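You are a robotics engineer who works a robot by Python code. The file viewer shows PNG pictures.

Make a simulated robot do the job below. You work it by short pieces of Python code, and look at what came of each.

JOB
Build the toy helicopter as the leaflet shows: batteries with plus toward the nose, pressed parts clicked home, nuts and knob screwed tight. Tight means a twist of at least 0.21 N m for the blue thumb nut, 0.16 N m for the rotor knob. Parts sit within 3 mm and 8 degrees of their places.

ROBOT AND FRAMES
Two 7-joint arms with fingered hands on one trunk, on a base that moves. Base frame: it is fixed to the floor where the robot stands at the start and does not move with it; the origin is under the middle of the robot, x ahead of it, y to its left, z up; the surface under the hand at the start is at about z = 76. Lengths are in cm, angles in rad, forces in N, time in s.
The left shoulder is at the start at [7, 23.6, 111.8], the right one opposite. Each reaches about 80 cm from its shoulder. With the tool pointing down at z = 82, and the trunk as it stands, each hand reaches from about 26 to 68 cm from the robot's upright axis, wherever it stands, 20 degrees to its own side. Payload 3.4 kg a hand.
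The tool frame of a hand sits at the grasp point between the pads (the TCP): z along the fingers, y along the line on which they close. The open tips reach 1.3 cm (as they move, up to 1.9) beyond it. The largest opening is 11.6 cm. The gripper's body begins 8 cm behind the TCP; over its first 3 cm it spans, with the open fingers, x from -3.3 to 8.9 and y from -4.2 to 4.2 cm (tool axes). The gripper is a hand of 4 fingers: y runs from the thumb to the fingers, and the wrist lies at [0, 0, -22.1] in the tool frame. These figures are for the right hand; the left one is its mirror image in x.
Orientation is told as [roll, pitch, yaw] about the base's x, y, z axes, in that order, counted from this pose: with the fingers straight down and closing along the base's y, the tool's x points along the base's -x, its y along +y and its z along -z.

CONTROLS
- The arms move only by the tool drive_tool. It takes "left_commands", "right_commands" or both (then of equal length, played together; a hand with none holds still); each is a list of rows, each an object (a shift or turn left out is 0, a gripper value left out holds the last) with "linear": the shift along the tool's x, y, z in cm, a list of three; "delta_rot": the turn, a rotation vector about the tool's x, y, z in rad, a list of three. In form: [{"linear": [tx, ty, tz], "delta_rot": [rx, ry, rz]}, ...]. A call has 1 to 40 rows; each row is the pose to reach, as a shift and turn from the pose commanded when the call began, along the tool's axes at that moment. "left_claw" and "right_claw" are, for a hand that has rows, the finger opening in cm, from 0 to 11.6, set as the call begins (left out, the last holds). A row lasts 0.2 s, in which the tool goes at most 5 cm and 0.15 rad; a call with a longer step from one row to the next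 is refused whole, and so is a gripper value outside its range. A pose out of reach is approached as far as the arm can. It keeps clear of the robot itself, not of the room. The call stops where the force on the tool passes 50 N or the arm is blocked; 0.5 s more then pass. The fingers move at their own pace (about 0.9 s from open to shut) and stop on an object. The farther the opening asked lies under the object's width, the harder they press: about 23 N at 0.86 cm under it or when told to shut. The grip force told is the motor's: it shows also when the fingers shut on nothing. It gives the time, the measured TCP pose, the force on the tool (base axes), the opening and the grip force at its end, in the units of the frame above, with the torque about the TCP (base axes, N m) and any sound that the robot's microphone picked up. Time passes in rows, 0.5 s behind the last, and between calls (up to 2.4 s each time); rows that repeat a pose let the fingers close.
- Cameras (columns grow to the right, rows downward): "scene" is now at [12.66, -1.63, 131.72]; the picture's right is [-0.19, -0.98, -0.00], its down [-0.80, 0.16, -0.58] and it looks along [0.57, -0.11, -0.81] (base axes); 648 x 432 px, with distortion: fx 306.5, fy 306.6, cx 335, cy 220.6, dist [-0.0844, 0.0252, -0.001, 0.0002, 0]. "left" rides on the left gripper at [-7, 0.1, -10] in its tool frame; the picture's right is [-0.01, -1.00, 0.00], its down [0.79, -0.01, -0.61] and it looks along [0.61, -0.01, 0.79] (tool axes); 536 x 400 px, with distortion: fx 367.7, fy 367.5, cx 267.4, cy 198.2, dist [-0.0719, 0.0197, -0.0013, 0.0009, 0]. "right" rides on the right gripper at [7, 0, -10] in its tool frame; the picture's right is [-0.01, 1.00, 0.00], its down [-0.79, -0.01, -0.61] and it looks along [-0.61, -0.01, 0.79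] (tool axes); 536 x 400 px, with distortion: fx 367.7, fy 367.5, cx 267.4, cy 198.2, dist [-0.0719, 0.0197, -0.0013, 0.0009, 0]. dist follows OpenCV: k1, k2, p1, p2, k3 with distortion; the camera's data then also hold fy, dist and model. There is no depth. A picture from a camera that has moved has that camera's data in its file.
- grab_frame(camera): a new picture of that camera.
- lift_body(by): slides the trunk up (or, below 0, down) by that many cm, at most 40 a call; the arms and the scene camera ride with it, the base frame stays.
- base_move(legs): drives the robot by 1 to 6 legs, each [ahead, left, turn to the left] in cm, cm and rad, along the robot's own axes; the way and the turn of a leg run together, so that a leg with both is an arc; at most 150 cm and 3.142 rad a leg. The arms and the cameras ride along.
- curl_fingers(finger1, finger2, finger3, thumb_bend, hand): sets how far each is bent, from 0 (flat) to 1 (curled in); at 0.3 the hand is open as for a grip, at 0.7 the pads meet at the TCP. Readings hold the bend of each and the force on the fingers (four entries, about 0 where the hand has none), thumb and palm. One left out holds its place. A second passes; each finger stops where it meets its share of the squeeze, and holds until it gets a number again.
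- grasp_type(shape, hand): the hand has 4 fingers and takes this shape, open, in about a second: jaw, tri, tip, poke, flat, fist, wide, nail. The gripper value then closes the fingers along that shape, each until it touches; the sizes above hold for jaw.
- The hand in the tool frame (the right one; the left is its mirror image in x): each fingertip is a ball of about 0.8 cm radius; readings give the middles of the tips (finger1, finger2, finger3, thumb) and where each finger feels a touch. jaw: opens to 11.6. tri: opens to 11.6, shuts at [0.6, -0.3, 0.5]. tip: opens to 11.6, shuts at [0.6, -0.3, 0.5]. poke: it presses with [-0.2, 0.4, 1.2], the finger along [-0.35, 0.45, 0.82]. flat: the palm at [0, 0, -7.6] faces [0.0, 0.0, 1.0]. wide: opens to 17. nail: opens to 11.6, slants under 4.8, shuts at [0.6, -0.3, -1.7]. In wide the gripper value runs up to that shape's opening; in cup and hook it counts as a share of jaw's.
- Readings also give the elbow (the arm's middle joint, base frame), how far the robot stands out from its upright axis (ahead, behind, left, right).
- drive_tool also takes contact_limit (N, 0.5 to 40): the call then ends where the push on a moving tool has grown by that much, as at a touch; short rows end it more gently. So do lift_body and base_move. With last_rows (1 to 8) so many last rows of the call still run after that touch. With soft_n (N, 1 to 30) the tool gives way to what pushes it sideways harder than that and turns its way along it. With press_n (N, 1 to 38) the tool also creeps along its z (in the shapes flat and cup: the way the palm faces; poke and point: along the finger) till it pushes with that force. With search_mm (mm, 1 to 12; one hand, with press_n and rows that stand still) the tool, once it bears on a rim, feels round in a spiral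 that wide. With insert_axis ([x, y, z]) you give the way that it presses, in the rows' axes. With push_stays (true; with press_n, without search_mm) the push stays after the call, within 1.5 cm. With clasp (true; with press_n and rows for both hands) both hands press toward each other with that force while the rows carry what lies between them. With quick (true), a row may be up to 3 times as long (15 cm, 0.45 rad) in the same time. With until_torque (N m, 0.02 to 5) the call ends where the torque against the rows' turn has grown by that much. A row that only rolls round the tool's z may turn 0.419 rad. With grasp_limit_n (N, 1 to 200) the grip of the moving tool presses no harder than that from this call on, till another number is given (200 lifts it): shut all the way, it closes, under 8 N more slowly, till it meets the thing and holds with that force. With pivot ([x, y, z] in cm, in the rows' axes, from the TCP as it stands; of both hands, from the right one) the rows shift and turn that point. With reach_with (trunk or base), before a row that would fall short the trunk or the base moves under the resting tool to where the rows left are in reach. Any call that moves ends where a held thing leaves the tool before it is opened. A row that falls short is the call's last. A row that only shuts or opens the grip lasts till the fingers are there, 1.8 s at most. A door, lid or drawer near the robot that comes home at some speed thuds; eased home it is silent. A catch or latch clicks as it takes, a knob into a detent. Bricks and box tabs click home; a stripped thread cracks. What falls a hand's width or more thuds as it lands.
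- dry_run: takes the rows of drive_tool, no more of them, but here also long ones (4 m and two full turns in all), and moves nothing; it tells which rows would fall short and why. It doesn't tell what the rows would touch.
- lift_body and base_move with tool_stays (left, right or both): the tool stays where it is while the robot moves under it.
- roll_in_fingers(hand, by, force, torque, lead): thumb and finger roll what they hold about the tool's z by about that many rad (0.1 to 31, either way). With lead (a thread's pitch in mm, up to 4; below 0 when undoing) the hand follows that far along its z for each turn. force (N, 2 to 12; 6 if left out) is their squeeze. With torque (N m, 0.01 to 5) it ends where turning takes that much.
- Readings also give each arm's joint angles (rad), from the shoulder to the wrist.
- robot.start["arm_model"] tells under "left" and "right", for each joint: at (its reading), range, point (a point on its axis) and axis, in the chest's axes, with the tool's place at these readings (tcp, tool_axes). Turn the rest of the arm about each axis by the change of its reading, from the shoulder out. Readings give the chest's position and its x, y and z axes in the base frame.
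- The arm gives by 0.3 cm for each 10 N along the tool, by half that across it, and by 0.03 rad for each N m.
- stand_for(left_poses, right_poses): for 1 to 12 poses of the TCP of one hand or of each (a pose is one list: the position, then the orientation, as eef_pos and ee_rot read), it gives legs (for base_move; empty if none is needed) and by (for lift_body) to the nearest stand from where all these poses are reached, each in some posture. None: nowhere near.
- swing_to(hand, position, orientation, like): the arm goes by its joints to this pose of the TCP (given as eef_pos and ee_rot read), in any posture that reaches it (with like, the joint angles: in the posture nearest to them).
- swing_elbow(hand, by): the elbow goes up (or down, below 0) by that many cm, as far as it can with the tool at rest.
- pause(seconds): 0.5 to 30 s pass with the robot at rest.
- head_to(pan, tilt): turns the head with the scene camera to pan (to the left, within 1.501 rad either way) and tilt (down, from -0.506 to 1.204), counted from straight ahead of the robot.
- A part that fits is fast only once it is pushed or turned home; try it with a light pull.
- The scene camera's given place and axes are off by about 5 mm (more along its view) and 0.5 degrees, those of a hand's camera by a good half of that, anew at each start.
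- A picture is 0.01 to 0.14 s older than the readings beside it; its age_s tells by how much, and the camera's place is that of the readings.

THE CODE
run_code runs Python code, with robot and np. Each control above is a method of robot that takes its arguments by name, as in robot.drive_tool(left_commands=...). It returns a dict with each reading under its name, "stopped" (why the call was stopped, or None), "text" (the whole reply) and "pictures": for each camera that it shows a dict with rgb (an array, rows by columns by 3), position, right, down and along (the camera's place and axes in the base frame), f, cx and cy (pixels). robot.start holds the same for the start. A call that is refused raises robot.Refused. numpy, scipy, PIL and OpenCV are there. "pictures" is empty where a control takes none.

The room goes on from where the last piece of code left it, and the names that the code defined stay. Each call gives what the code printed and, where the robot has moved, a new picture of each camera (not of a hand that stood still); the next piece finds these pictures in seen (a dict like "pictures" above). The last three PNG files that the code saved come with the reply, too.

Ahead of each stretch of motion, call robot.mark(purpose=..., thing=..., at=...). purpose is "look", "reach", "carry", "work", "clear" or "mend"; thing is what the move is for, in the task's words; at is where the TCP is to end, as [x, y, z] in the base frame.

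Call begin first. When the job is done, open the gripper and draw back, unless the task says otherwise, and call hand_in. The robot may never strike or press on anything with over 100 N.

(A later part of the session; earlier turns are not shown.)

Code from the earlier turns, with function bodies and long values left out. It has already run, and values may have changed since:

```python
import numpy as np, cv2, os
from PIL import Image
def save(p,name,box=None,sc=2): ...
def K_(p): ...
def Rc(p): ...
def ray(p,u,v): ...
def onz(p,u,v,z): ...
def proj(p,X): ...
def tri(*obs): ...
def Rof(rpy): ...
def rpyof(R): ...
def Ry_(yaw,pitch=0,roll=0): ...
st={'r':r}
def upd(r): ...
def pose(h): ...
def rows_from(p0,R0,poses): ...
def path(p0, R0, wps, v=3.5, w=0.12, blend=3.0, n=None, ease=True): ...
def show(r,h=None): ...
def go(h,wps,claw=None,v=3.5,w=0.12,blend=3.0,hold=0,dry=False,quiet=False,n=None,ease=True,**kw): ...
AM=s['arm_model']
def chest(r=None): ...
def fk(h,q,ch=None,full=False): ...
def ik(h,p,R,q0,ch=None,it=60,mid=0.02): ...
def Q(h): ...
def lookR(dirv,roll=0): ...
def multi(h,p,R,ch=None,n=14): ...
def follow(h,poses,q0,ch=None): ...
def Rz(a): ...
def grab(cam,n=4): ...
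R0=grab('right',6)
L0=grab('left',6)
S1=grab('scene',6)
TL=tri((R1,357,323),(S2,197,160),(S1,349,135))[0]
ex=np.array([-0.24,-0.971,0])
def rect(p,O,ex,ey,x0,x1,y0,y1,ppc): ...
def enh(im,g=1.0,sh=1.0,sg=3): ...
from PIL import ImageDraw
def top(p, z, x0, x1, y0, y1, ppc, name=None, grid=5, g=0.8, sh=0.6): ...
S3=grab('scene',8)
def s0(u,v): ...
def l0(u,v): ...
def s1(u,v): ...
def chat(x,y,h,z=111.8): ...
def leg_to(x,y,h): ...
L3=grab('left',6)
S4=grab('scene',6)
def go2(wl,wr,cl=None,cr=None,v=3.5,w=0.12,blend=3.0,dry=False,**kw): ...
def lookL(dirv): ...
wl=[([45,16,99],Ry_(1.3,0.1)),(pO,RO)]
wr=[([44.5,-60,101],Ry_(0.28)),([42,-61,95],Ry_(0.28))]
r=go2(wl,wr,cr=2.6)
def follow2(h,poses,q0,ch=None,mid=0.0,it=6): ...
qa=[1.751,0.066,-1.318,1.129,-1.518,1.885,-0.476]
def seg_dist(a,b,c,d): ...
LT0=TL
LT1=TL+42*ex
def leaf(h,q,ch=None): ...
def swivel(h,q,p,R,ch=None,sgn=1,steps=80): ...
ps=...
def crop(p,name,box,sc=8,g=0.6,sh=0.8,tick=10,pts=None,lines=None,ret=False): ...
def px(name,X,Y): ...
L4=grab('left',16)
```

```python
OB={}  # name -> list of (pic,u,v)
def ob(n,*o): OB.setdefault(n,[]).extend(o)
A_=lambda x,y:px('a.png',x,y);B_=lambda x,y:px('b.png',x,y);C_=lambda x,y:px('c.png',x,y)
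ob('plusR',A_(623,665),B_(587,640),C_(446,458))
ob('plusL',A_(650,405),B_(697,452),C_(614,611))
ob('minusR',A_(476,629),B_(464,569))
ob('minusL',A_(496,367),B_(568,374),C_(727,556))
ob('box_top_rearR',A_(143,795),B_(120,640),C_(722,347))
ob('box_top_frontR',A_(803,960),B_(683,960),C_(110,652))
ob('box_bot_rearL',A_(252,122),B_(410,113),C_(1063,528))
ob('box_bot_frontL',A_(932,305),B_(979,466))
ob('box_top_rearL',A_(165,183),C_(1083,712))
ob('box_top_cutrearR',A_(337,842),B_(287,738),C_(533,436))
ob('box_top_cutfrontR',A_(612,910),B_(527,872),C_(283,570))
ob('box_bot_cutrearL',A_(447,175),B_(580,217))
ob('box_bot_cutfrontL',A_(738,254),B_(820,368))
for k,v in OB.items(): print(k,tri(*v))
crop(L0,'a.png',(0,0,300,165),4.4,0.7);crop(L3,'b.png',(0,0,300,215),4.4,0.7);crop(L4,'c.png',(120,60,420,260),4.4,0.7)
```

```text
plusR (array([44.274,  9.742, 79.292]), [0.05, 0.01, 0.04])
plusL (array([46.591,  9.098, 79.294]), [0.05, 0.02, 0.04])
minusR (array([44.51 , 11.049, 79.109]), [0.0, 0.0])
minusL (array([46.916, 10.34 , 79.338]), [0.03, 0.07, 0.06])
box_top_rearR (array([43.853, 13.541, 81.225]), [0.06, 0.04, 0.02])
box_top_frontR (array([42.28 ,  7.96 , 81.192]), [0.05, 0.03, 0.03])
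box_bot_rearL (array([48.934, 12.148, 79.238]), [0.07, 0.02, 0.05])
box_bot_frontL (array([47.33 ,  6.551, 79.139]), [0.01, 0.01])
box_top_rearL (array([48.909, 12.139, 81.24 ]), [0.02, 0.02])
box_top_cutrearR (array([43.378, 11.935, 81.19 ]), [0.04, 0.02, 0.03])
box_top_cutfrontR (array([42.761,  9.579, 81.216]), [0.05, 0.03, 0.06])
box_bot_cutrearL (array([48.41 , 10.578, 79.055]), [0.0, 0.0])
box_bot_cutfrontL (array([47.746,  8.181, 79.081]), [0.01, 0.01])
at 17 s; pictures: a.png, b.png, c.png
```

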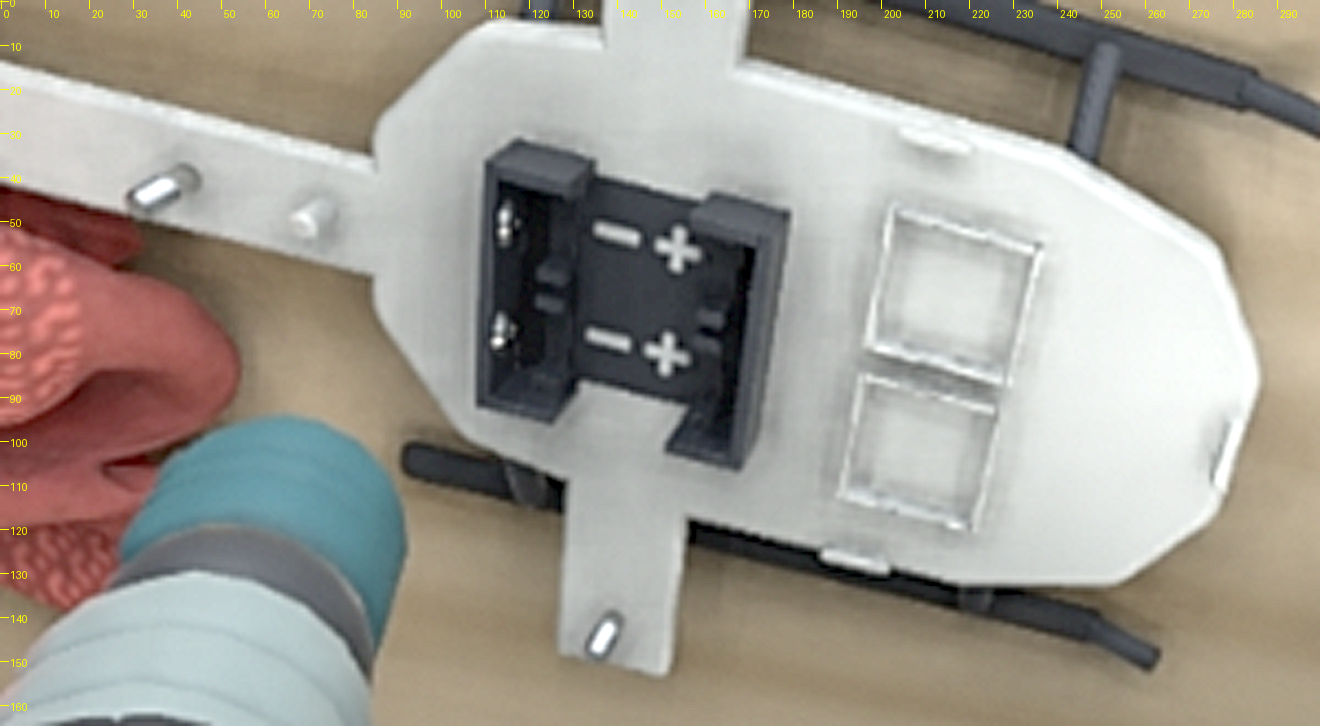

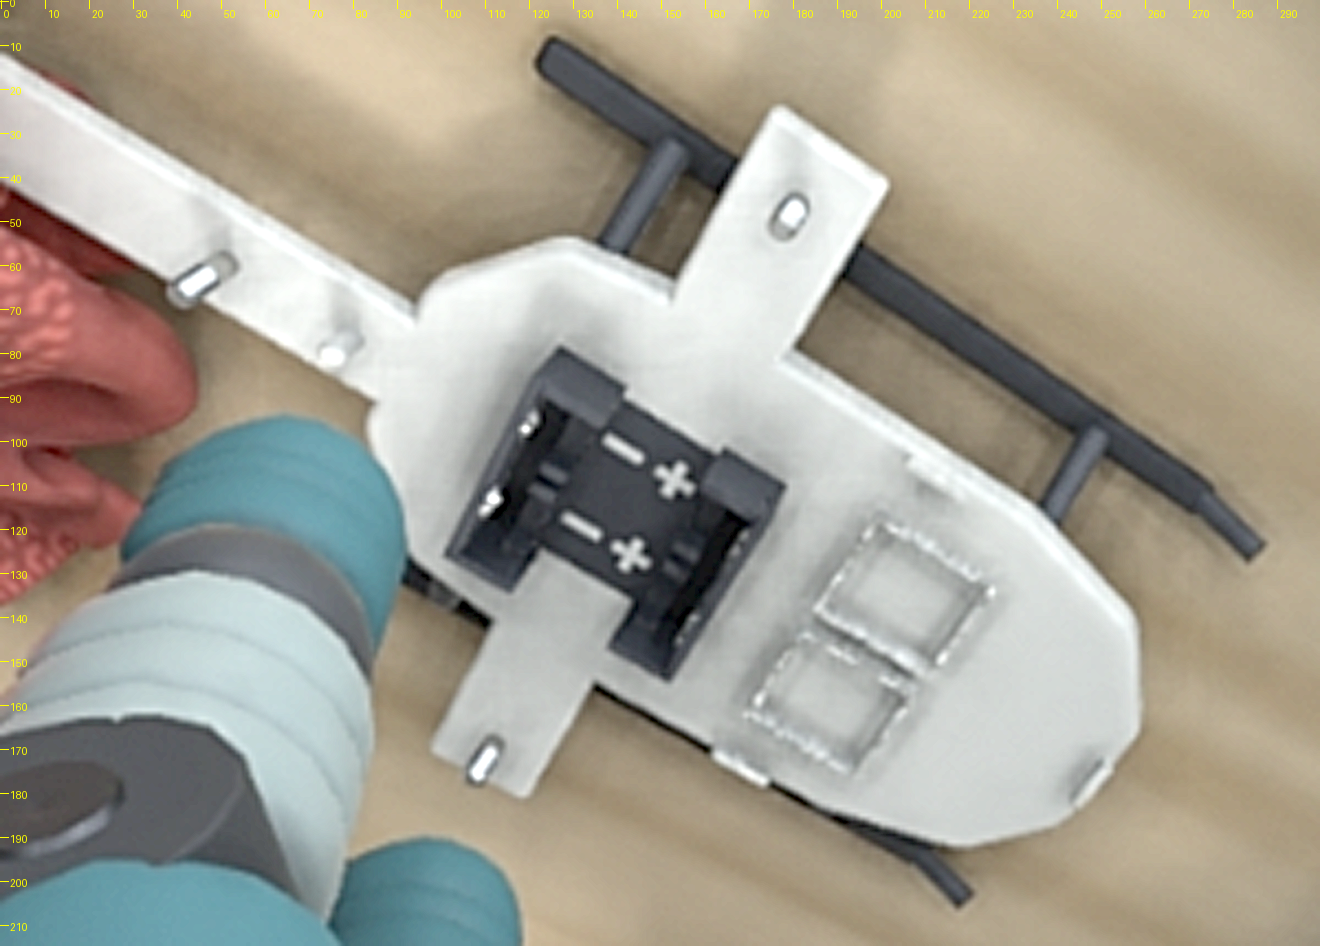

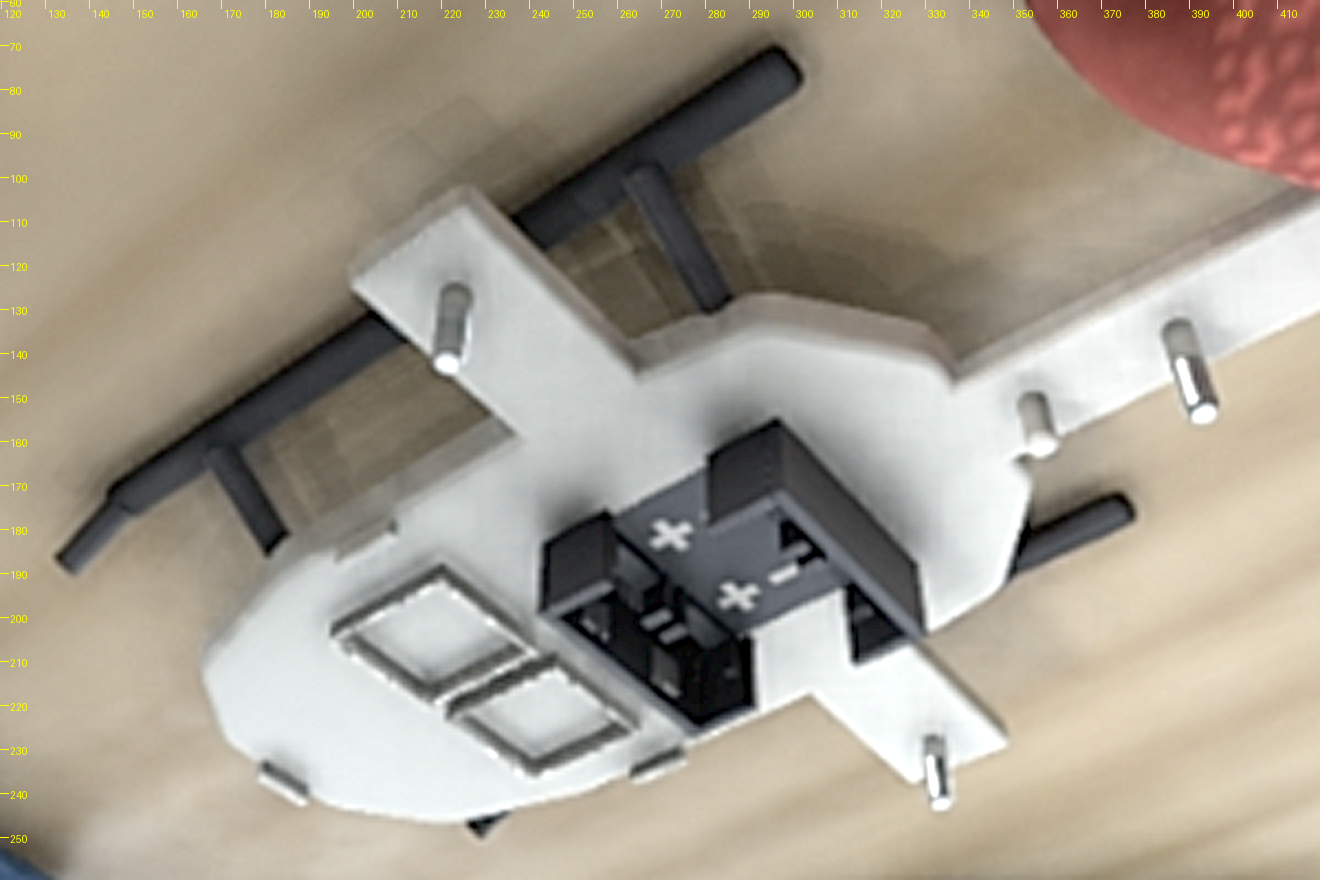

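```python
ob('wR_rear',A_(558,654),B_(431,748),C_(461,205))
ob('wR_front',A_(668,675),B_(524,798),C_(352,287))
ob('wL_rear',B_(778,113),C_(1008,743))
ob('wL_front',B_(880,188),C_(912,781))
ob('studR_base',A_(610,622),B_(491,747),C_(456,295))
ob('studR_top',A_(598,647),B_(477,775),C_(447,363))
ob('studL_base',B_(795,207),C_(934,745))
ob('studL_top',B_(786,225),C_(941,800))
ob('studT_base',A_(186,180),B_(223,267),C_(1178,332))
ob('studT_top',A_(143,199),B_(183,292),C_(1204,411))
ob('pin_base',A_(320,212),B_(347,342),C_(1034,405))
ob('pin_top',A_(305,224),B_(332,356),C_(1043,443))
ob('sR_frontout',A_(973,530),B_(848,773),C_(333,634))
ob('sR_rearout',A_(838,497),B_(746,711),C_(441,577))
ob('sL_frontout',A_(1042,246),B_(994,591),C_(534,777))
ob('sL_rearout',A_(893,204),B_(880,516),C_(638,724))
ob('tabN',A_(1229,453),B_(1093,783),C_(283,791))
ob('tabR',A_(855,563),B_(741,768),C_(367,546))
ob('tabL',A_(936,145),B_(932,482),C_(659,773))
ob('skidL_tip',B_(1257,553),C_(476,832))
ob('skidR_tip',A_(1155,660),B_(965,900),C_(63,565))
ob('skidL_rear',B_(545,52),C_(1130,503))
PT={k:tri(*v) for k,v in OB.items()}
P={k:v[0] for k,v in PT.items()}
lat=(P['wL_rear']+P['wL_front']-P['wR_rear']-P['wR_front']);print('lat ang',np.arctan2(lat[1],lat[0])-np.pi/2)
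ax_=P['tabN']-P['studT_base'];print('axis ang',np.arctan2(ax_[1],ax_[0]))
HY=(np.arctan2(lat[1],lat[0])-np.pi/2+np.arctan2(ax_[1],ax_[0]))/2
HO=(P['box_top_rearR']+P['box_bot_frontL']+P['box_top_frontR']+P['box_top_rearL'])/4;HO[2]=79.15
def toH(X): return (np.array(X)-HO)@Rz(HY)
def frH(X): return np.array(X,float)@Rz(HY).T+HO
print(HO,HY)
for k in P: print(k,toH(P[k]),PT[k][1])
```

```text
lat ang -1.838153903379013
axis ang -1.8331845798322874
[45.593 10.048 79.15 ] -1.8356692416056504
plusR [ 0.641 -1.193  0.142] [0.05, 0.01, 0.04]
plusL [0.656 1.211 0.144] [0.05, 0.02, 0.04]
minusR [-0.683 -1.308 -0.041] [0.0, 0.0]
minusL [-0.629  1.2    0.188] [0.03, 0.07, 0.06]
box_top_rearR [-2.916 -2.594  2.075] [0.06, 0.04, 0.02]
box_top_frontR [ 2.882 -2.651  2.042] [0.05, 0.03, 0.03]
box_bot_rearL [-2.902  2.675  0.088] [0.07, 0.02, 0.05]
box_bot_frontL [ 2.92   2.592 -0.011] [0.01, 0.01]
box_top_rearL [-2.886  2.653  2.09 ] [0.02, 0.02]
box_top_cutrearR [-1.241 -2.632  2.04 ] [0.04, 0.02, 0.03]
box_top_cutfrontR [ 1.193 -2.61   2.066] [0.05, 0.03, 0.06]
box_bot_cutrearL [-1.249  2.58  -0.095] [0.0, 0.0]
box_bot_cutfrontL [ 1.238  2.566 -0.069] [0.01, 0.01]
wR_rear [-1.38  -9.755  0.017] [0.12, 0.08, 0.04]
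wR_front [ 1.345 -9.677  0.042] [0.13, 0.05, 0.08]
wL_rear [-1.25   9.857 -0.048] [0.05, 0.05]
wL_front [1.313 9.772 0.021] [0.02, 0.02]
studR_base [-0.092 -8.475  0.194] [0.02, 0.04, 0.06]
studR_top [ 0.035 -8.295  1.711] [0.02, 0.03, 0.01]
studL_base [0.001 8.462 0.242] [0.02, 0.02]
studL_top [0.065 8.56  1.737] [0.02, 0.02]
studT_base [-9.855  0.004  0.2  ] [0.04, 0.02, 0.06]
studT_top [-9.808  0.138  2.136] [0.07, 0.02, 0.09]
pin_base [-6.963  0.017  0.233] [0.02, 0.04, 0.05]
pin_top [-6.914  0.069  1.181] [0.05, 0.04, 0.08]
sR_frontout [ 8.106 -3.443  0.489] [0.12, 0.1, 0.03]
sR_rearout [ 4.96  -3.383  0.492] [0.1, 0.07, 0.03]
sL_frontout [8.271 3.396 0.485] [0.05, 0.06, 0.06]
sL_rearout [5.047 3.383 0.324] [0.02, 0.03, 0.04]
tabN [13.452  0.062  0.523] [0.06, 0.07, 0.02]
tabR [ 5.605 -4.995  0.472] [0.09, 0.04, 0.1]
tabL [5.64  4.927 0.599] [0.11, 0.05, 0.07]
skidL_tip [13.601  7.024 -1.849] [0.0, 0.0]
skidR_tip [13.601 -7.088 -1.945] [0.04, 0.07, 0.04]
skidL_rear [-6.325  7.09  -3.016] [0.05, 0.05]
at 17 s; pictures: none, as the robot has not moved
```

```python
R4=grab('right',12)
crop(R4,'a.png',(120,0,440,160),4,0.7)
crop(R0,'b.png',(0,75,180,215),7,0.7)
tp,tR=pose('right');tips=np.array(st['r']['right_fingertips'])
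def circ3(c,rad,n=None,k=36):
    n=np.array([0,0,1.]) if n is None else np.array(n,float)/np.linalg.norm(n)
    a=np.cross(n,[1,0,0] if abs(n[0])<0.9 else [0,1,0]);a/=np.linalg.norm(a);b=np.cross(n,a);t=np.linspace(0,2*np.pi,k+1)[:,None]
    return np.array(c)+rad*(np.cos(t)*a+np.sin(t)*b)
def tipsW(h,r=None):
    r=r or st['r'];return np.array(r[h+'_eef_pos'])+np.array(r[h+'_fingertips'])@Rof(r[h+'_ee_rot']).T
T4=tipsW('right')
crop(R4,'c.png',(150,80,400,260),5,0.6,lines=[circ3(t,0.8,t-R4['position']) for t in T4])
```

```text
at 17 s; pictures: a.png, b.png, c.png
```

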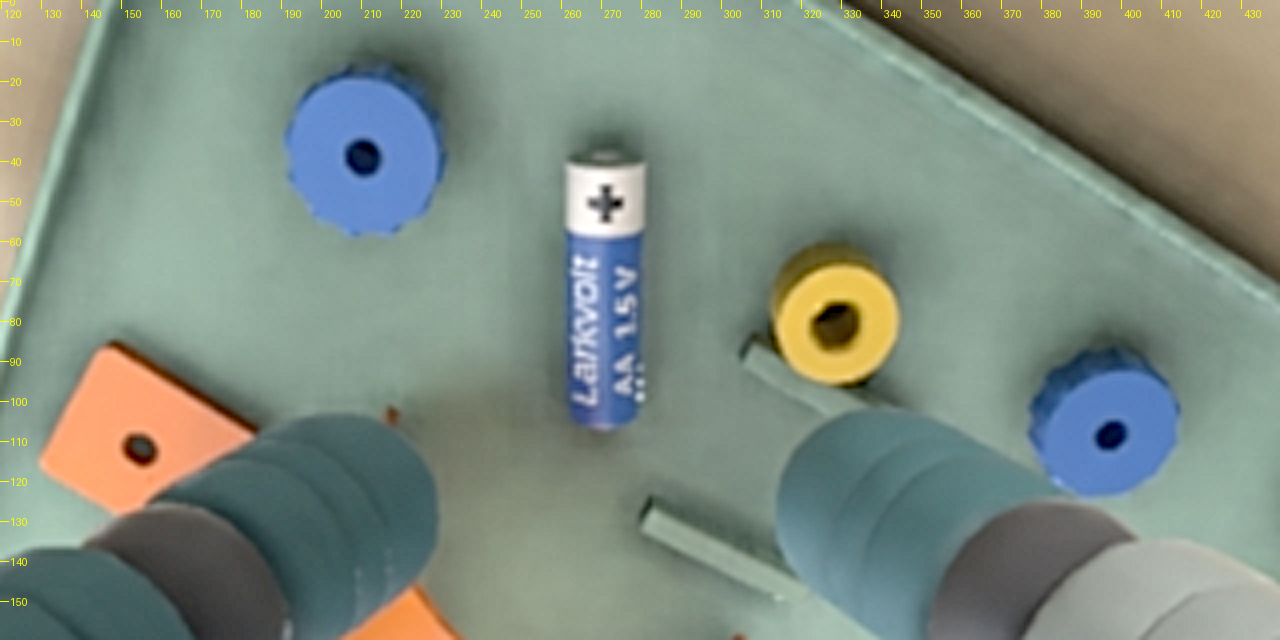

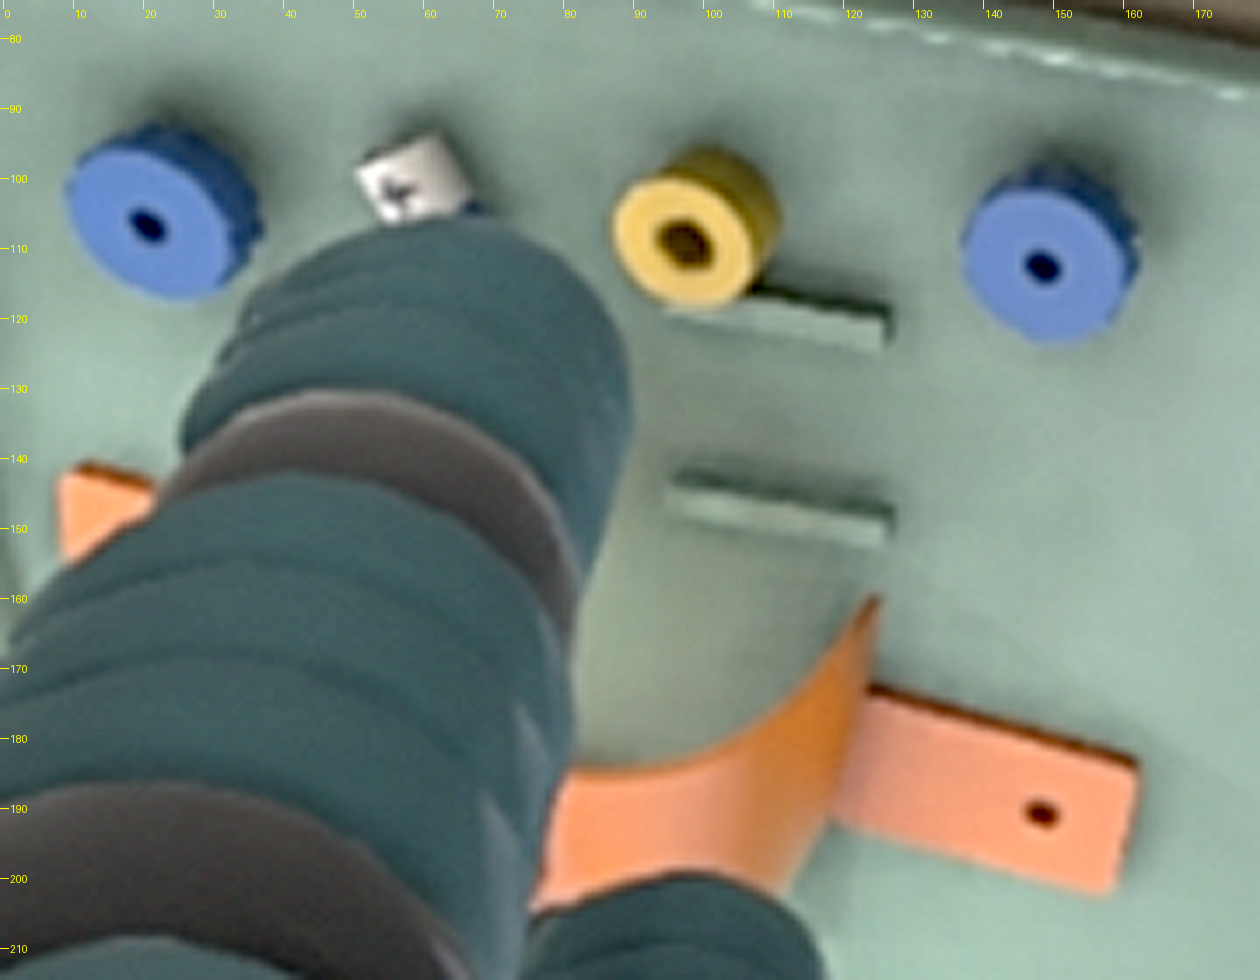

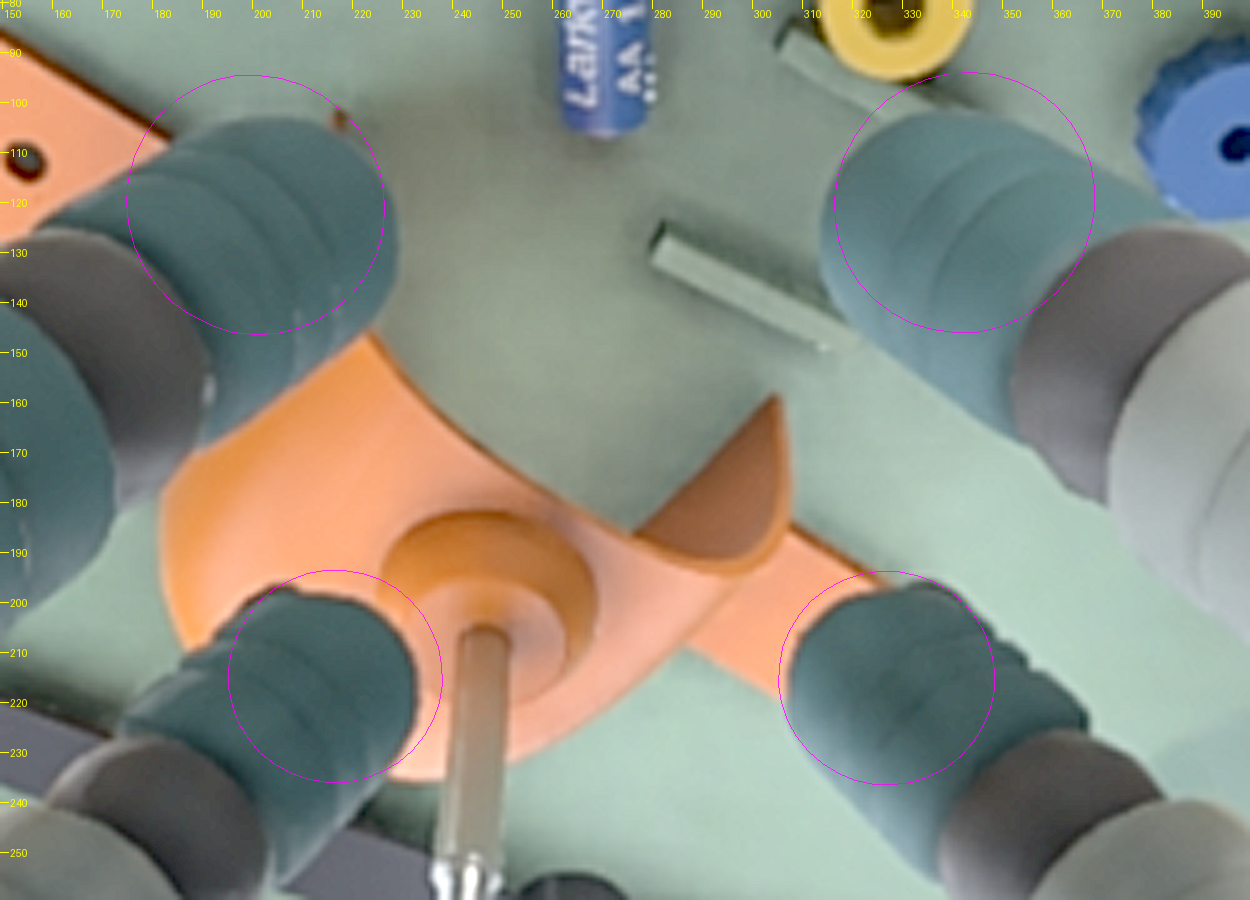

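```python
ob('nut2',A_(363,158),B_(148,227));ob('spacer',A_(835,322),B_(685,244));ob('nut1',A_(1110,435),B_(1043,266))
ob('batAplus',A_(606,202),B_(397,193));ob('shellcornerL',C_(778,394),B_(877,595))
ob('rib2',A_(645,520),B_(668,497))
for k in ['nut2','spacer','nut1','batAplus','shellcornerL','rib2']: print(k,tri(*OB[k]))
print('mast',tri((R4,242.5,266),(S3,140,166),(S1,295.5,132),(S4,402,182)))
print('mast base',tri((R4,246,207),(S3,152.5,187),(S1,297,150)))
for z in (77.0,77.2):
    a=onz(*A_(606,160),z);b=onz(*A_(602,418),z);print(a,b,(a+b)/2,np.linalg.norm(a-b),np.arctan2(*(b-a)[[1,0]]),np.linalg.norm(onz(*A_(566,200),z)-onz(*A_(646,200),z)))
print(onz(*A_(392,412),76.4),onz(*A_(141,449),76.9),onz(*A_(742,355),76.8))
print('nut d',np.linalg.norm(onz(*A_(287,150),77.8)-onz(*A_(443,150),77.8)),'spacer d',np.linalg.norm(onz(*A_(775,322),78.2)-onz(*A_(899,322),78.2)))
```

```text
nut2 (array([ 42.537, -64.899,  78.265]), [0.02, 0.02])
spacer (array([ 43.131, -55.932,  78.079]), [0.06, 0.06])
nut1 (array([ 43.661, -49.988,  78.155]), [0.02, 0.02])
batAplus (array([ 42.208, -60.615,  77.943]), [0.02, 0.02])
shellcornerL (array([ 50.779, -54.962,  76.65 ]), [0.04, 0.04])
rib2 (array([ 48.315, -58.004,  77.3  ]), [0.01, 0.01])
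mast (array([ 50.785, -59.714,  90.514]), [0.21, 0.95, 0.39, 0.62])
mast base (array([ 51.177, -59.869,  84.684]), [0.04, 0.35, 0.37])
[ 41.718 -60.748  77.   ] [ 46.515 -59.444  77.   ] [ 44.117 -60.096  77.   ] 4.97048534471281 0.2654814742629014 1.4700938314004293
[ 41.672 -60.763  77.2  ] [ 46.433 -59.469  77.2  ] [ 44.052 -60.116  77.2  ] 4.934829065338978 0.2654814742629008 1.459547964604154
[ 47.792 -63.54   76.4  ] [ 49.726 -68.353  76.9  ] [ 44.579 -57.136  76.8  ]
nut d 2.747367158335642 spacer d 2.293407399449128
at 17 s; pictures: none, as the robot has not moved
```

```python
print('tray wall',onz(R4,330,8,77.5),onz(R4,435,72,77.5))
robot.mark(purpose="reach", thing="first battery", at=[42.2,-60.6,77.8])
r=go('right',[([42.2,-60.65,88.7],Ry_(0.265))],claw=1.95,v=2.5)
print(r['right_elbow'],leaf('right',Q('right')))
r=upd(robot.swing_elbow(hand='right',by=17));show(r,'right');print(r['right_elbow'],r['right_joint angles'],leaf('right',Q('right')),r['right_fingertips'])
ps=path(*pose('right'),[([42.2,-60.6,77.7],Ry_(0.265))],n=4,ease=False)
for q,e,mg in follow2('right',ps,Q('right')): print(q,round(e,1),fk('right',q,None,True)[2][3],leaf('right',q))
R5=grab('right',8);crop(R5,'a.png',(110,0,440,270),4,0.7)
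```

```text
tray wall [ 38.494 -57.513  77.5  ] [ 40.364 -48.278  77.5  ]
right pos [42.25, -60.76, 92.2] rot [0.001, 0.001, 0.275] F [0.2, 0.3, -0.9] T [0.0, -0.02, 0.01] w 1.78 gf 0.1
  t 17.7 stopped: None ['right hand out of reach, approached as far as the arm can: row 2 (row 2: joint 2 at its end (1 is at the shoulder); short by 0.9 cm and 0.0 rad)', "right joints allow a turn about the tool's z of: [1.745, -4.189]"]
[13.59, -57.57, 104.9] 6.7
right pos [42.25, -60.81, 92.21] rot [-0.001, 0.001, 0.275] F [0.3, -0.2, 0.4] T [-0.03, 0.02, 0.0] w 1.82 gf 0.0
  t 18.1 stopped: None ['right hand out of reach, approached as far as the arm can: row 1']
[13.45, -57.23, 105.54] [1.89, 2.564, -1.557, 2.217, -1.676, 1.88, 1.285] 6.9 [[1.94, 1.87, 0.4], [-1.94, 1.85, 0.46], [-1.82, -1.76, 0.47], [1.79, -1.75, 0.47]]
[ 1.883  2.546 -1.683  2.215 -1.754  1.774  1.273] 1.4 [ 13.547 -57.804 105.378] 5.3
[ 1.851  2.546 -1.798  2.203 -1.813  1.65   1.27 ] 1.9 [ 13.396 -57.811 105.69 ] 4.0
[ 1.811  2.546 -1.912  2.172 -1.861  1.516  1.278] 1.5 [ 13.166 -57.814 106.176] 2.6
[ 1.795  2.546 -2.029  2.124 -1.911  1.395  1.29 ] 0.7 [ 13.04  -57.746 106.182] 0.7
at 18 s; pictures: scene, right, a.png
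```

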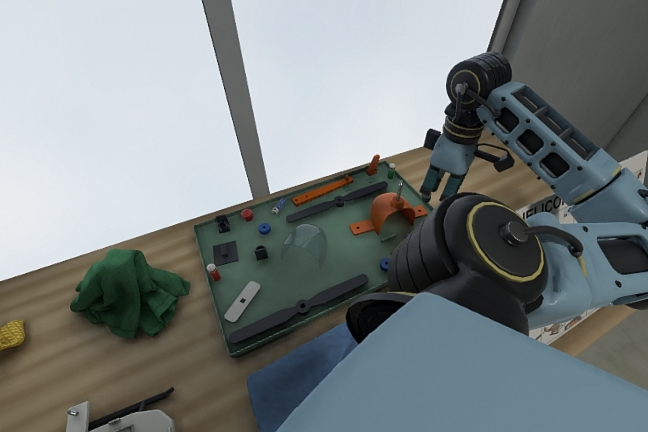

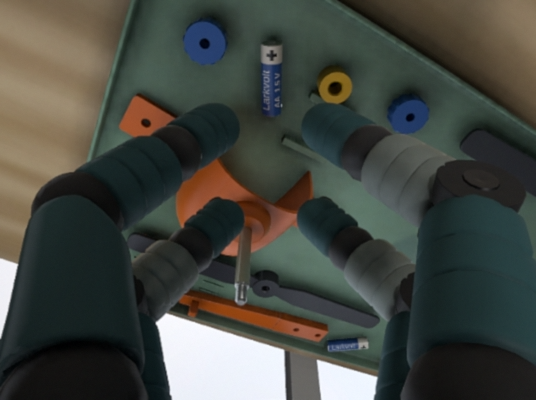

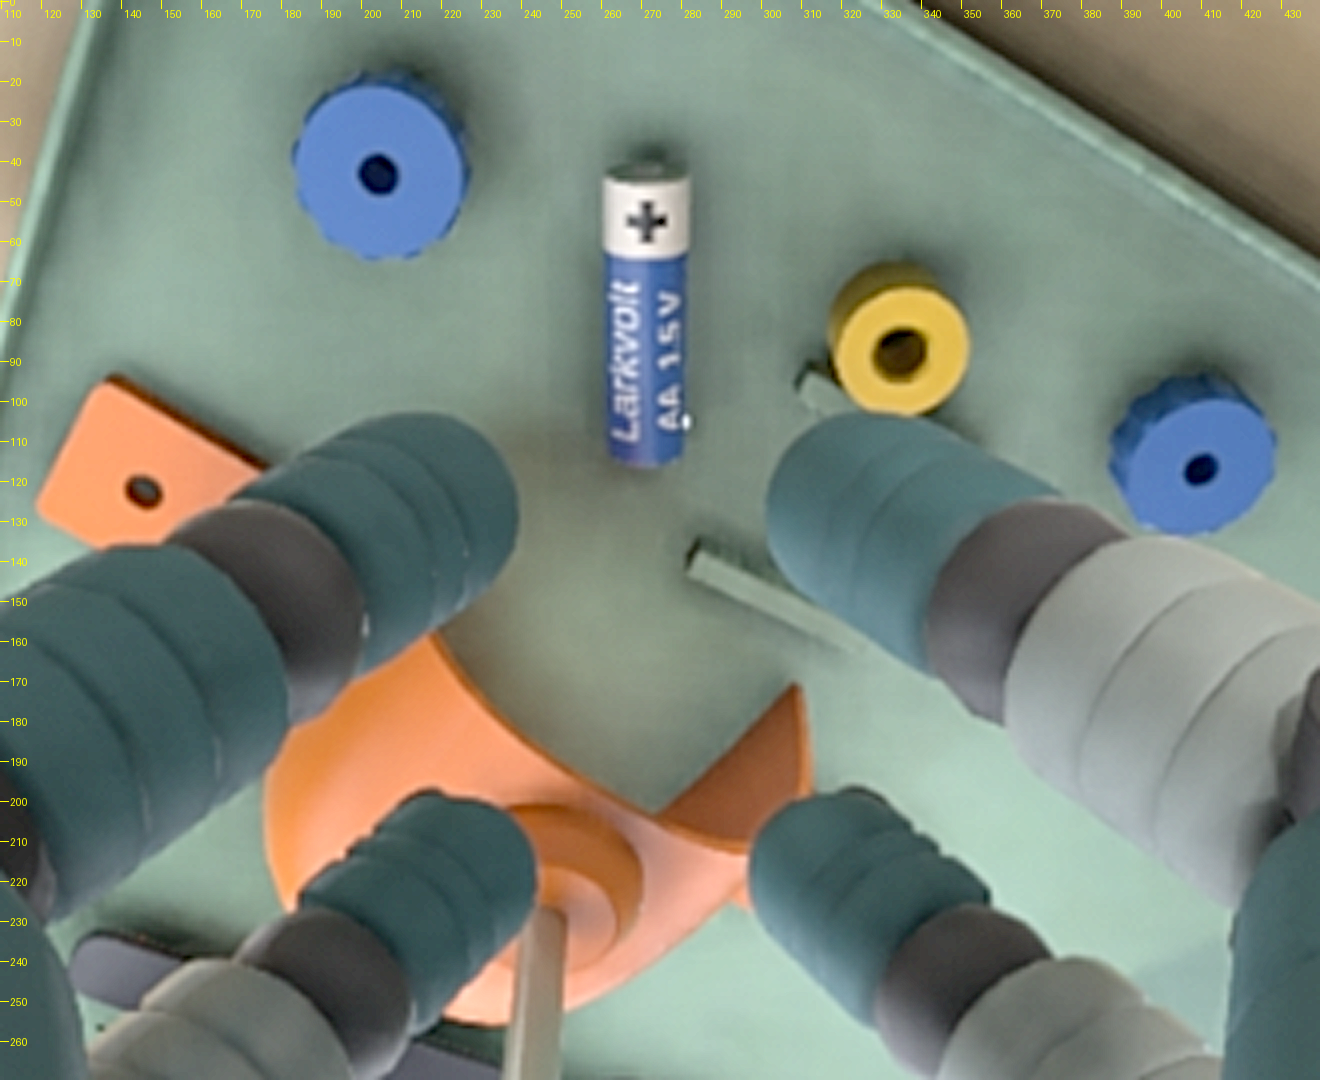

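```python
c,C=chest();p0,R0_=pose('right')
for dz in (6,8,10,12):
    q=Q('right');mn=99;me=0
    for k in np.linspace(0,dz,13)[1:]:
        ch=(c+[0,0,k],C);q,e,_,mg=ik('right',p0,R0_,q,ch,it=6,mid=0);mn=min(mn,leaf('right',q,ch));me=max(me,e)
    print(dz,q,'err',round(me,2),'leaf',mn,fk('right',q,ch,True)[2][3])
    o=swivel('right',q,p0,R0_,ch)
    for q2,e,el in o[::8]:
        q3=follow2('right',path(p0,R0_,[([42.2,-60.6,77.5],Ry_(0.28))],n=6),q2,ch)[-1][0]
        print('   ',q2,round(e,1),el,'-> at pick',fk('right',q3,ch,True)[2][3],leaf('right',q3,ch))
```

```text
6 [ 1.773  2.546 -1.743  2.205 -1.748  1.624  1.278] err 1.38 leaf 7.1 [ 12.973 -57.992 113.432]
    [ 1.728  2.546 -1.735  2.205 -1.726  1.589  1.283] 1.1 [ 12.794 -58.061 114.371] -> at pick [ 14.365 -58.357 111.879] 3.4
8 [ 1.731  2.546 -1.803  2.192 -1.767  1.535  1.282] err 1.45 leaf 7.2 [ 12.802 -58.024 116.12 ]
    [ 1.687  2.546 -1.795  2.192 -1.745  1.5    1.288] 0.8 [ 12.654 -58.083 117.065] -> at pick [ 15.192 -58.684 113.66 ] 4.3
    [ 1.384  2.522 -1.73   2.192 -1.603  1.268  1.313] 0.0 [ 13.284 -58.391 123.512] -> at pick [ 18.939 -60.821 119.356] 7.6
    [ 1.091  2.493 -1.654  2.192 -1.462  1.051  1.303] 0.0 [ 15.765 -58.116 129.193] -> at pick [ 23.66  -61.417 123.839] 10.3
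    [ 0.803  2.484 -1.572  2.192 -1.302  0.845  1.255] 0.0 [ 19.203 -57.052 133.947] -> at pick [ 28.1   -60.907 126.68 ] 12.0
    [ 0.536  2.491 -1.497  2.192 -1.105  0.664  1.153] 0.0 [ 23.138 -55.42  137.487] -> at pick [ 32.405 -59.691 128.508] 13.2
    [ 0.311  2.51  -1.436  2.192 -0.864  0.525  0.989] 0.0 [ 26.912 -53.597 139.7  ] -> at pick [ 36.543 -57.918 129.489] 14.1
    [ 0.136  2.533 -1.394  2.192 -0.593  0.437  0.777] 0.0 [ 30.067 -51.921 140.858] -> at pick [ 38.161 -57.061 129.662] 14.3
    [-0.     2.546 -1.364  2.192 -0.31   0.39   0.54 ] 0.4 [ 32.705 -50.639 141.228] -> at pick [ 38.902 -56.636 129.7  ] 14.4
10 [ 1.709  2.546 -1.866  2.174 -1.793  1.46   1.287] err 1.49 leaf 7.3 [ 12.706 -58.018 118.408]
    [ 1.667  2.546 -1.859  2.174 -1.773  1.428  1.294] 0.3 [ 12.58  -58.069 119.287] -> at pick [ 16.01  -58.896 115.161] 5.1
    [ 1.376  2.494 -1.794  2.174 -1.637  1.205  1.325] 0.0 [ 13.926 -58.734 125.409] -> at pick [ 20.311 -61.133 120.865] 8.5
    [ 1.082  2.452 -1.711  2.174 -1.499  0.991  1.324] 0.0 [ 16.706 -58.63  130.837] -> at pick [ 25.28  -61.613 124.992] 11.0
    [ 0.792  2.431 -1.618  2.174 -1.344  0.789  1.285] 0.0 [ 20.314 -57.734 135.296] -> at pick [ 29.424 -61.07  127.329] 12.5
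    [ 0.52   2.43  -1.527  2.174 -1.153  0.61   1.193] 0.0 [ 24.298 -56.262 138.572] -> at pick [ 33.139 -60.011 128.755] 13.4
    [ 0.292  2.445 -1.453  2.174 -0.915  0.473  1.034] 0.0 [ 28.018 -54.581 140.59 ] -> at pick [ 37.189 -58.28  129.635] 14.2
    [ 0.119  2.464 -1.4    2.174 -0.643  0.385  0.823] 0.0 [ 31.019 -53.049 141.622] -> at pick [ 38.742 -57.45  129.778] 14.4
    [-0.013  2.484 -1.363  2.174 -0.358  0.339  0.583] 0.0 [ 33.388 -51.738 142.089] -> at pick [ 39.331 -57.11  129.802] 14.5
    [-0.123  2.504 -1.334  2.174 -0.068  0.321  0.334] 0.0 [ 35.417 -50.545 142.249] -> at pick [ 39.736 -56.868 129.809] 14.6
    [-0.228  2.525 -1.31   2.174  0.222  0.328  0.081] 0.0 [ 37.365 -49.337 142.189] -> at pick [ 40.102 -56.642 129.808] 14.6
12 [ 1.709  2.546 -1.933  2.151 -1.828  1.402  1.291] err 1.53 leaf 7.3 [ 12.683 -57.972 120.208]
    [ 1.673  2.543 -1.927  2.151 -1.81   1.374  1.298] 0.0 [ 12.634 -58.062 120.989] -> at pick [ 16.781 -58.971 116.402] 5.8
    [ 1.386  2.465 -1.862  2.151 -1.677  1.155  1.338] 0.0 [ 14.541 -59.088 126.925] -> at pick [ 21.527 -61.313 122.046] 9.2
    [ 1.092  2.408 -1.773  2.151 -1.544  0.944  1.348] 0.0 [ 17.537 -59.175 132.119] -> at pick [ 26.774 -61.705 125.925] 11.6
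    [ 0.799  2.375 -1.668  2.151 -1.396  0.746  1.321] 0.0 [ 21.242 -58.46  136.317] -> at pick [ 30.559 -61.151 127.823] 12.8
    [ 0.52   2.367 -1.561  2.151 -1.215  0.57   1.243] 0.0 [ 25.233 -57.153 139.384] -> at pick [ 33.581 -60.294 128.894] 13.6
    [ 0.284  2.376 -1.47   2.151 -0.984  0.431  1.095] 0.0 [ 28.921 -55.598 141.277] -> at pick [ 37.277 -58.763 129.683] 14.2
    [ 0.107  2.393 -1.406  2.151 -0.714  0.342  0.888] 0.0 [ 31.82  -54.178 142.231] -> at pick [ 39.172 -57.762 129.855] 14.5
    [-0.021  2.411 -1.362  2.151 -0.429  0.294  0.649] 0.0 [ 34.01  -52.997 142.657] -> at pick [ 39.659 -57.478 129.872] 14.6
    [-0.125  2.429 -1.328  2.151 -0.139  0.273  0.397] 0.0 [ 35.808 -51.957 142.819] -> at pick [ 39.959 -57.299 129.877] 14.6
    [-0.22   2.448 -1.3    2.151  0.151  0.273  0.141] 0.0 [ 37.477 -50.935 142.813] -> at pick [ 40.215 -57.142 129.877] 14.6
at 18 s; pictures: none, as the robot has not moved
```

```python
for dz,tp in ((8,[45,-60,95]),(8,[44,-60,93]),(9,[44.5,-60,94]),(10,[44,-60.2,93]),(10,[43,-60.4,91])):
    ch=(c+[0,0,dz],C)
    o=follow2('right',path(p0+[0,0,dz],R0_,[(tp,Ry_(0.265))],n=6,ease=False),Q('right'),ch)
    q=o[-1][0];print(dz,tp,[round(x[1],1) for x in o],q,fk('right',q,ch,True)[2][3],leaf('right',q,ch))
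    sw=swivel('right',q,np.array(tp,float),Ry_(0.265),ch);print('   max j2',max(x[0][1] for x in sw[:40]),'max err',max(x[1] for x in sw[:40]),sw[min(39,len(sw)-1)][2])
```

```text
8 [45, -60, 95] [np.float64(0.1), np.float64(0.0), np.float64(0.0), np.float64(0.0), np.float64(0.0), np.float64(0.0)] [ 1.907  2.498 -1.769  2.172 -1.788  1.73   1.343] [ 14.854 -58.325 112.938] 11.9
   max j2 2.514009253527929 max err 2.7253688783611034e-09 [ 24.096 -54.522 138.654]
8 [44, -60, 93] [np.float64(0.4), np.float64(0.4), np.float64(0.4), np.float64(0.3), np.float64(0.1), np.float64(0.0)] [ 1.891  2.545 -1.822  2.185 -1.824  1.671  1.322] [ 13.69  -57.713 112.825] 11.2
   max j2 2.537096998081028 max err 4.723100194258106e-09 [ 24.669 -54.987 138.185]
9 [44.5, -60, 94] [np.float64(0.3), np.float64(0.2), np.float64(0.1), np.float64(0.0), np.float64(0.0), np.float64(0.0)] [ 1.906  2.527 -1.829  2.173 -1.829  1.679  1.328] [ 14.193 -57.905 113.612] 12.0
   max j2 2.519809429769106 max err 4.453518700910049e-09 [ 24.76  -55.245 138.892]
10 [44, -60.2, 93] [np.float64(0.5), np.float64(0.6), np.float64(0.6), np.float64(0.4), np.float64(0.2), np.float64(0.0)] [ 1.884  2.546 -1.883  2.163 -1.857  1.609  1.313] [ 13.622 -57.671 114.804] 12.3
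   max j2 2.5363215269973653 max err 7.572476837341735e-09 [ 25.746 -55.864 139.18 ]
10 [43, -60.4, 91] [np.float64(0.8), np.float64(1.1), np.float64(1.3), np.float64(1.2), np.float64(0.9), np.float64(0.5)] [ 1.813  2.546 -1.929  2.158 -1.863  1.503  1.303] [ 13.172 -57.798 116.1  ] 12.1
   max j2 2.54563 max err 0.14191594345818626 [ 27.203 -56.081 138.866]
at 18 s; pictures: none, as the robot has not moved
```

```python
robot.mark(purpose="mend", thing="elbow clear of the leaflet, for the first battery", at=[45.3,-60,95.5])
r=upd(robot.lift_body(by=8,tool_stays='left'));show(r);print(r['right_elbow'],r['right_joint angles'],r['chest position'])
wp=[([45.3,-60,95.5],Ry_(0.265))]
d=go('right',wp,dry=True)
if 'every row' in d['text']:
    r=go('right',wp,v=2.5);print(r['right_elbow'],r['right_joint angles'])
    r=upd(robot.swing_elbow(hand='right',by=23));show(r,'right');print(r['right_elbow'],r['right_joint angles'],leaf('right',Q('right')))
ps=path(*pose('right'),[([42.4,-60.6,90],Ry_(0.265)),([42.2,-60.6,77.7],Ry_(0.265))],n=6,ease=False)
for q,e,mg in follow2('right',ps,Q('right')): print(q,round(e,1),fk('right',q,None,True)[2][3],leaf('right',q))
```

```text
left pos [34.68, 21.66, 93.47] rot [-0.002, 0.217, 2.215] F [-0.3, 0.2, -0.6] T [0.01, 0.02, 0.0] w 11.61 gf 0.1
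right pos [42.3, -60.8, 100.16] rot [-0.001, 0.001, 0.275] F [0.7, 0.1, 0.3] T [-0.01, 0.01, -0.02] w 1.82 gf 0.0
  t 19.9 stopped: None []
[13.43, -57.46, 113.75] [1.866, 2.56, -1.546, 2.217, -1.66, 1.866, 1.29] [11.54, -14.6, 119.82]
4 every row is in reach
right fingertips at the last pose, as now bent (base frame): [[43.0, -58.7, 95.1], [46.7, -57.8, 95.0], [47.6, -61.2, 95.0], [43.9, -62.1, 95.0]]
right pos [45.11, -60.03, 95.47] rot [0.002, 0.001, 0.268] F [0.7, -0.2, -0.3] T [-0.02, -0.02, -0.01] w 1.82 gf 0.1
  t 21.2 stopped: None ["right joints allow a turn about the tool's z of: [1.571, -4.363]"]
[14.7, -59.17, 115.98] [1.733, 2.471, -1.695, 2.176, -1.689, 1.625, 1.368]
right pos [45.12, -60.01, 95.5] rot [0.003, -0.002, 0.257] F [0.7, -0.9, 0.0] T [-0.01, -0.02, 0.01] w 1.82 gf 0.1
  t 23.2 stopped: None []
[24.15, -54.11, 139.17] [0.461, 2.541, -1.335, 2.175, -0.951, 0.738, 1.134] 22.5
[ 0.435  2.486 -1.411  2.179 -1.007  0.639  1.145] 0.0 [ 25.065 -54.819 138.354] 20.5
[ 0.406  2.426 -1.479  2.174 -1.061  0.542  1.16 ] 0.0 [ 26.259 -55.646 137.407] 18.0
[ 0.354  2.33  -1.505  2.141 -1.117  0.451  1.213] 0.0 [ 28.288 -56.709 135.852] 16.4
[ 0.292  2.227 -1.512  2.093 -1.178  0.369  1.281] 0.0 [ 30.403 -57.655 133.921] 15.2
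[ 0.221  2.121 -1.502  2.034 -1.247  0.297  1.36 ] 0.0 [ 32.364 -58.413 131.686] 14.3
[ 0.145  2.014 -1.476  1.965 -1.328  0.239  1.452] 0.0 [ 34.022 -58.993 129.178] 13.7
at 23 s; pictures: scene, right
```

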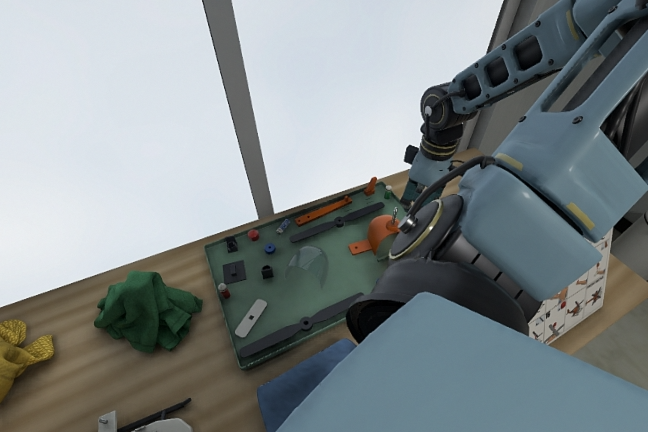

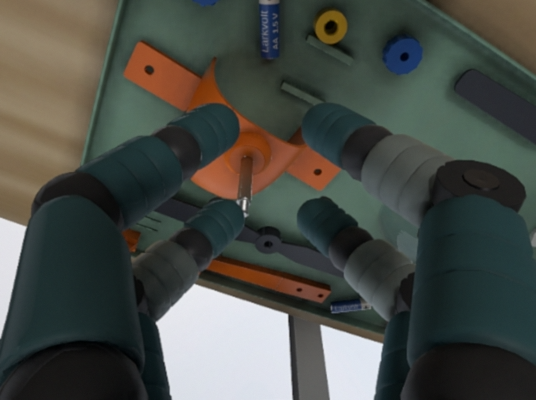

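```python
R6=grab('right',4)
robot.mark(purpose="reach", thing="first battery", at=[42.2,-60.6,77.7])
r=go('right',[([42.4,-60.6,90],Ry_(0.265)),([42.22,-60.65,80.8],Ry_(0.265))],v=3)
print(r['right_elbow'],leaf('right',Q('right')),r['right_fingertips'])
R7=grab('right',8);T7=tipsW('right')
Tg=T7.copy();Tg[:,2]=77.3
crop(R7,'a.png',(110,40,440,290),4,0.7,lines=[circ3(t,0.8) for t in Tg]+[np.array([[41.67,-60.76,77.2],[46.43,-59.47,77.2]])])
```

```text
right pos [42.38, -60.76, 80.67] rot [0.003, 0.006, 0.266] F [1.0, 0.3, -0.2] T [-0.04, -0.03, 0.0] w 1.82 gf 0.0
  t 25.0 stopped: None ["right joints allow a turn about the tool's z of: [3.84, -4.363]"]
[32.2, -58.15, 131.83] 14.2 [[1.94, 1.87, 0.4], [-1.94, 1.85, 0.46], [-1.82, -1.76, 0.47], [1.79, -1.75, 0.47]]
at 25 s; pictures: scene, right, a.png
```

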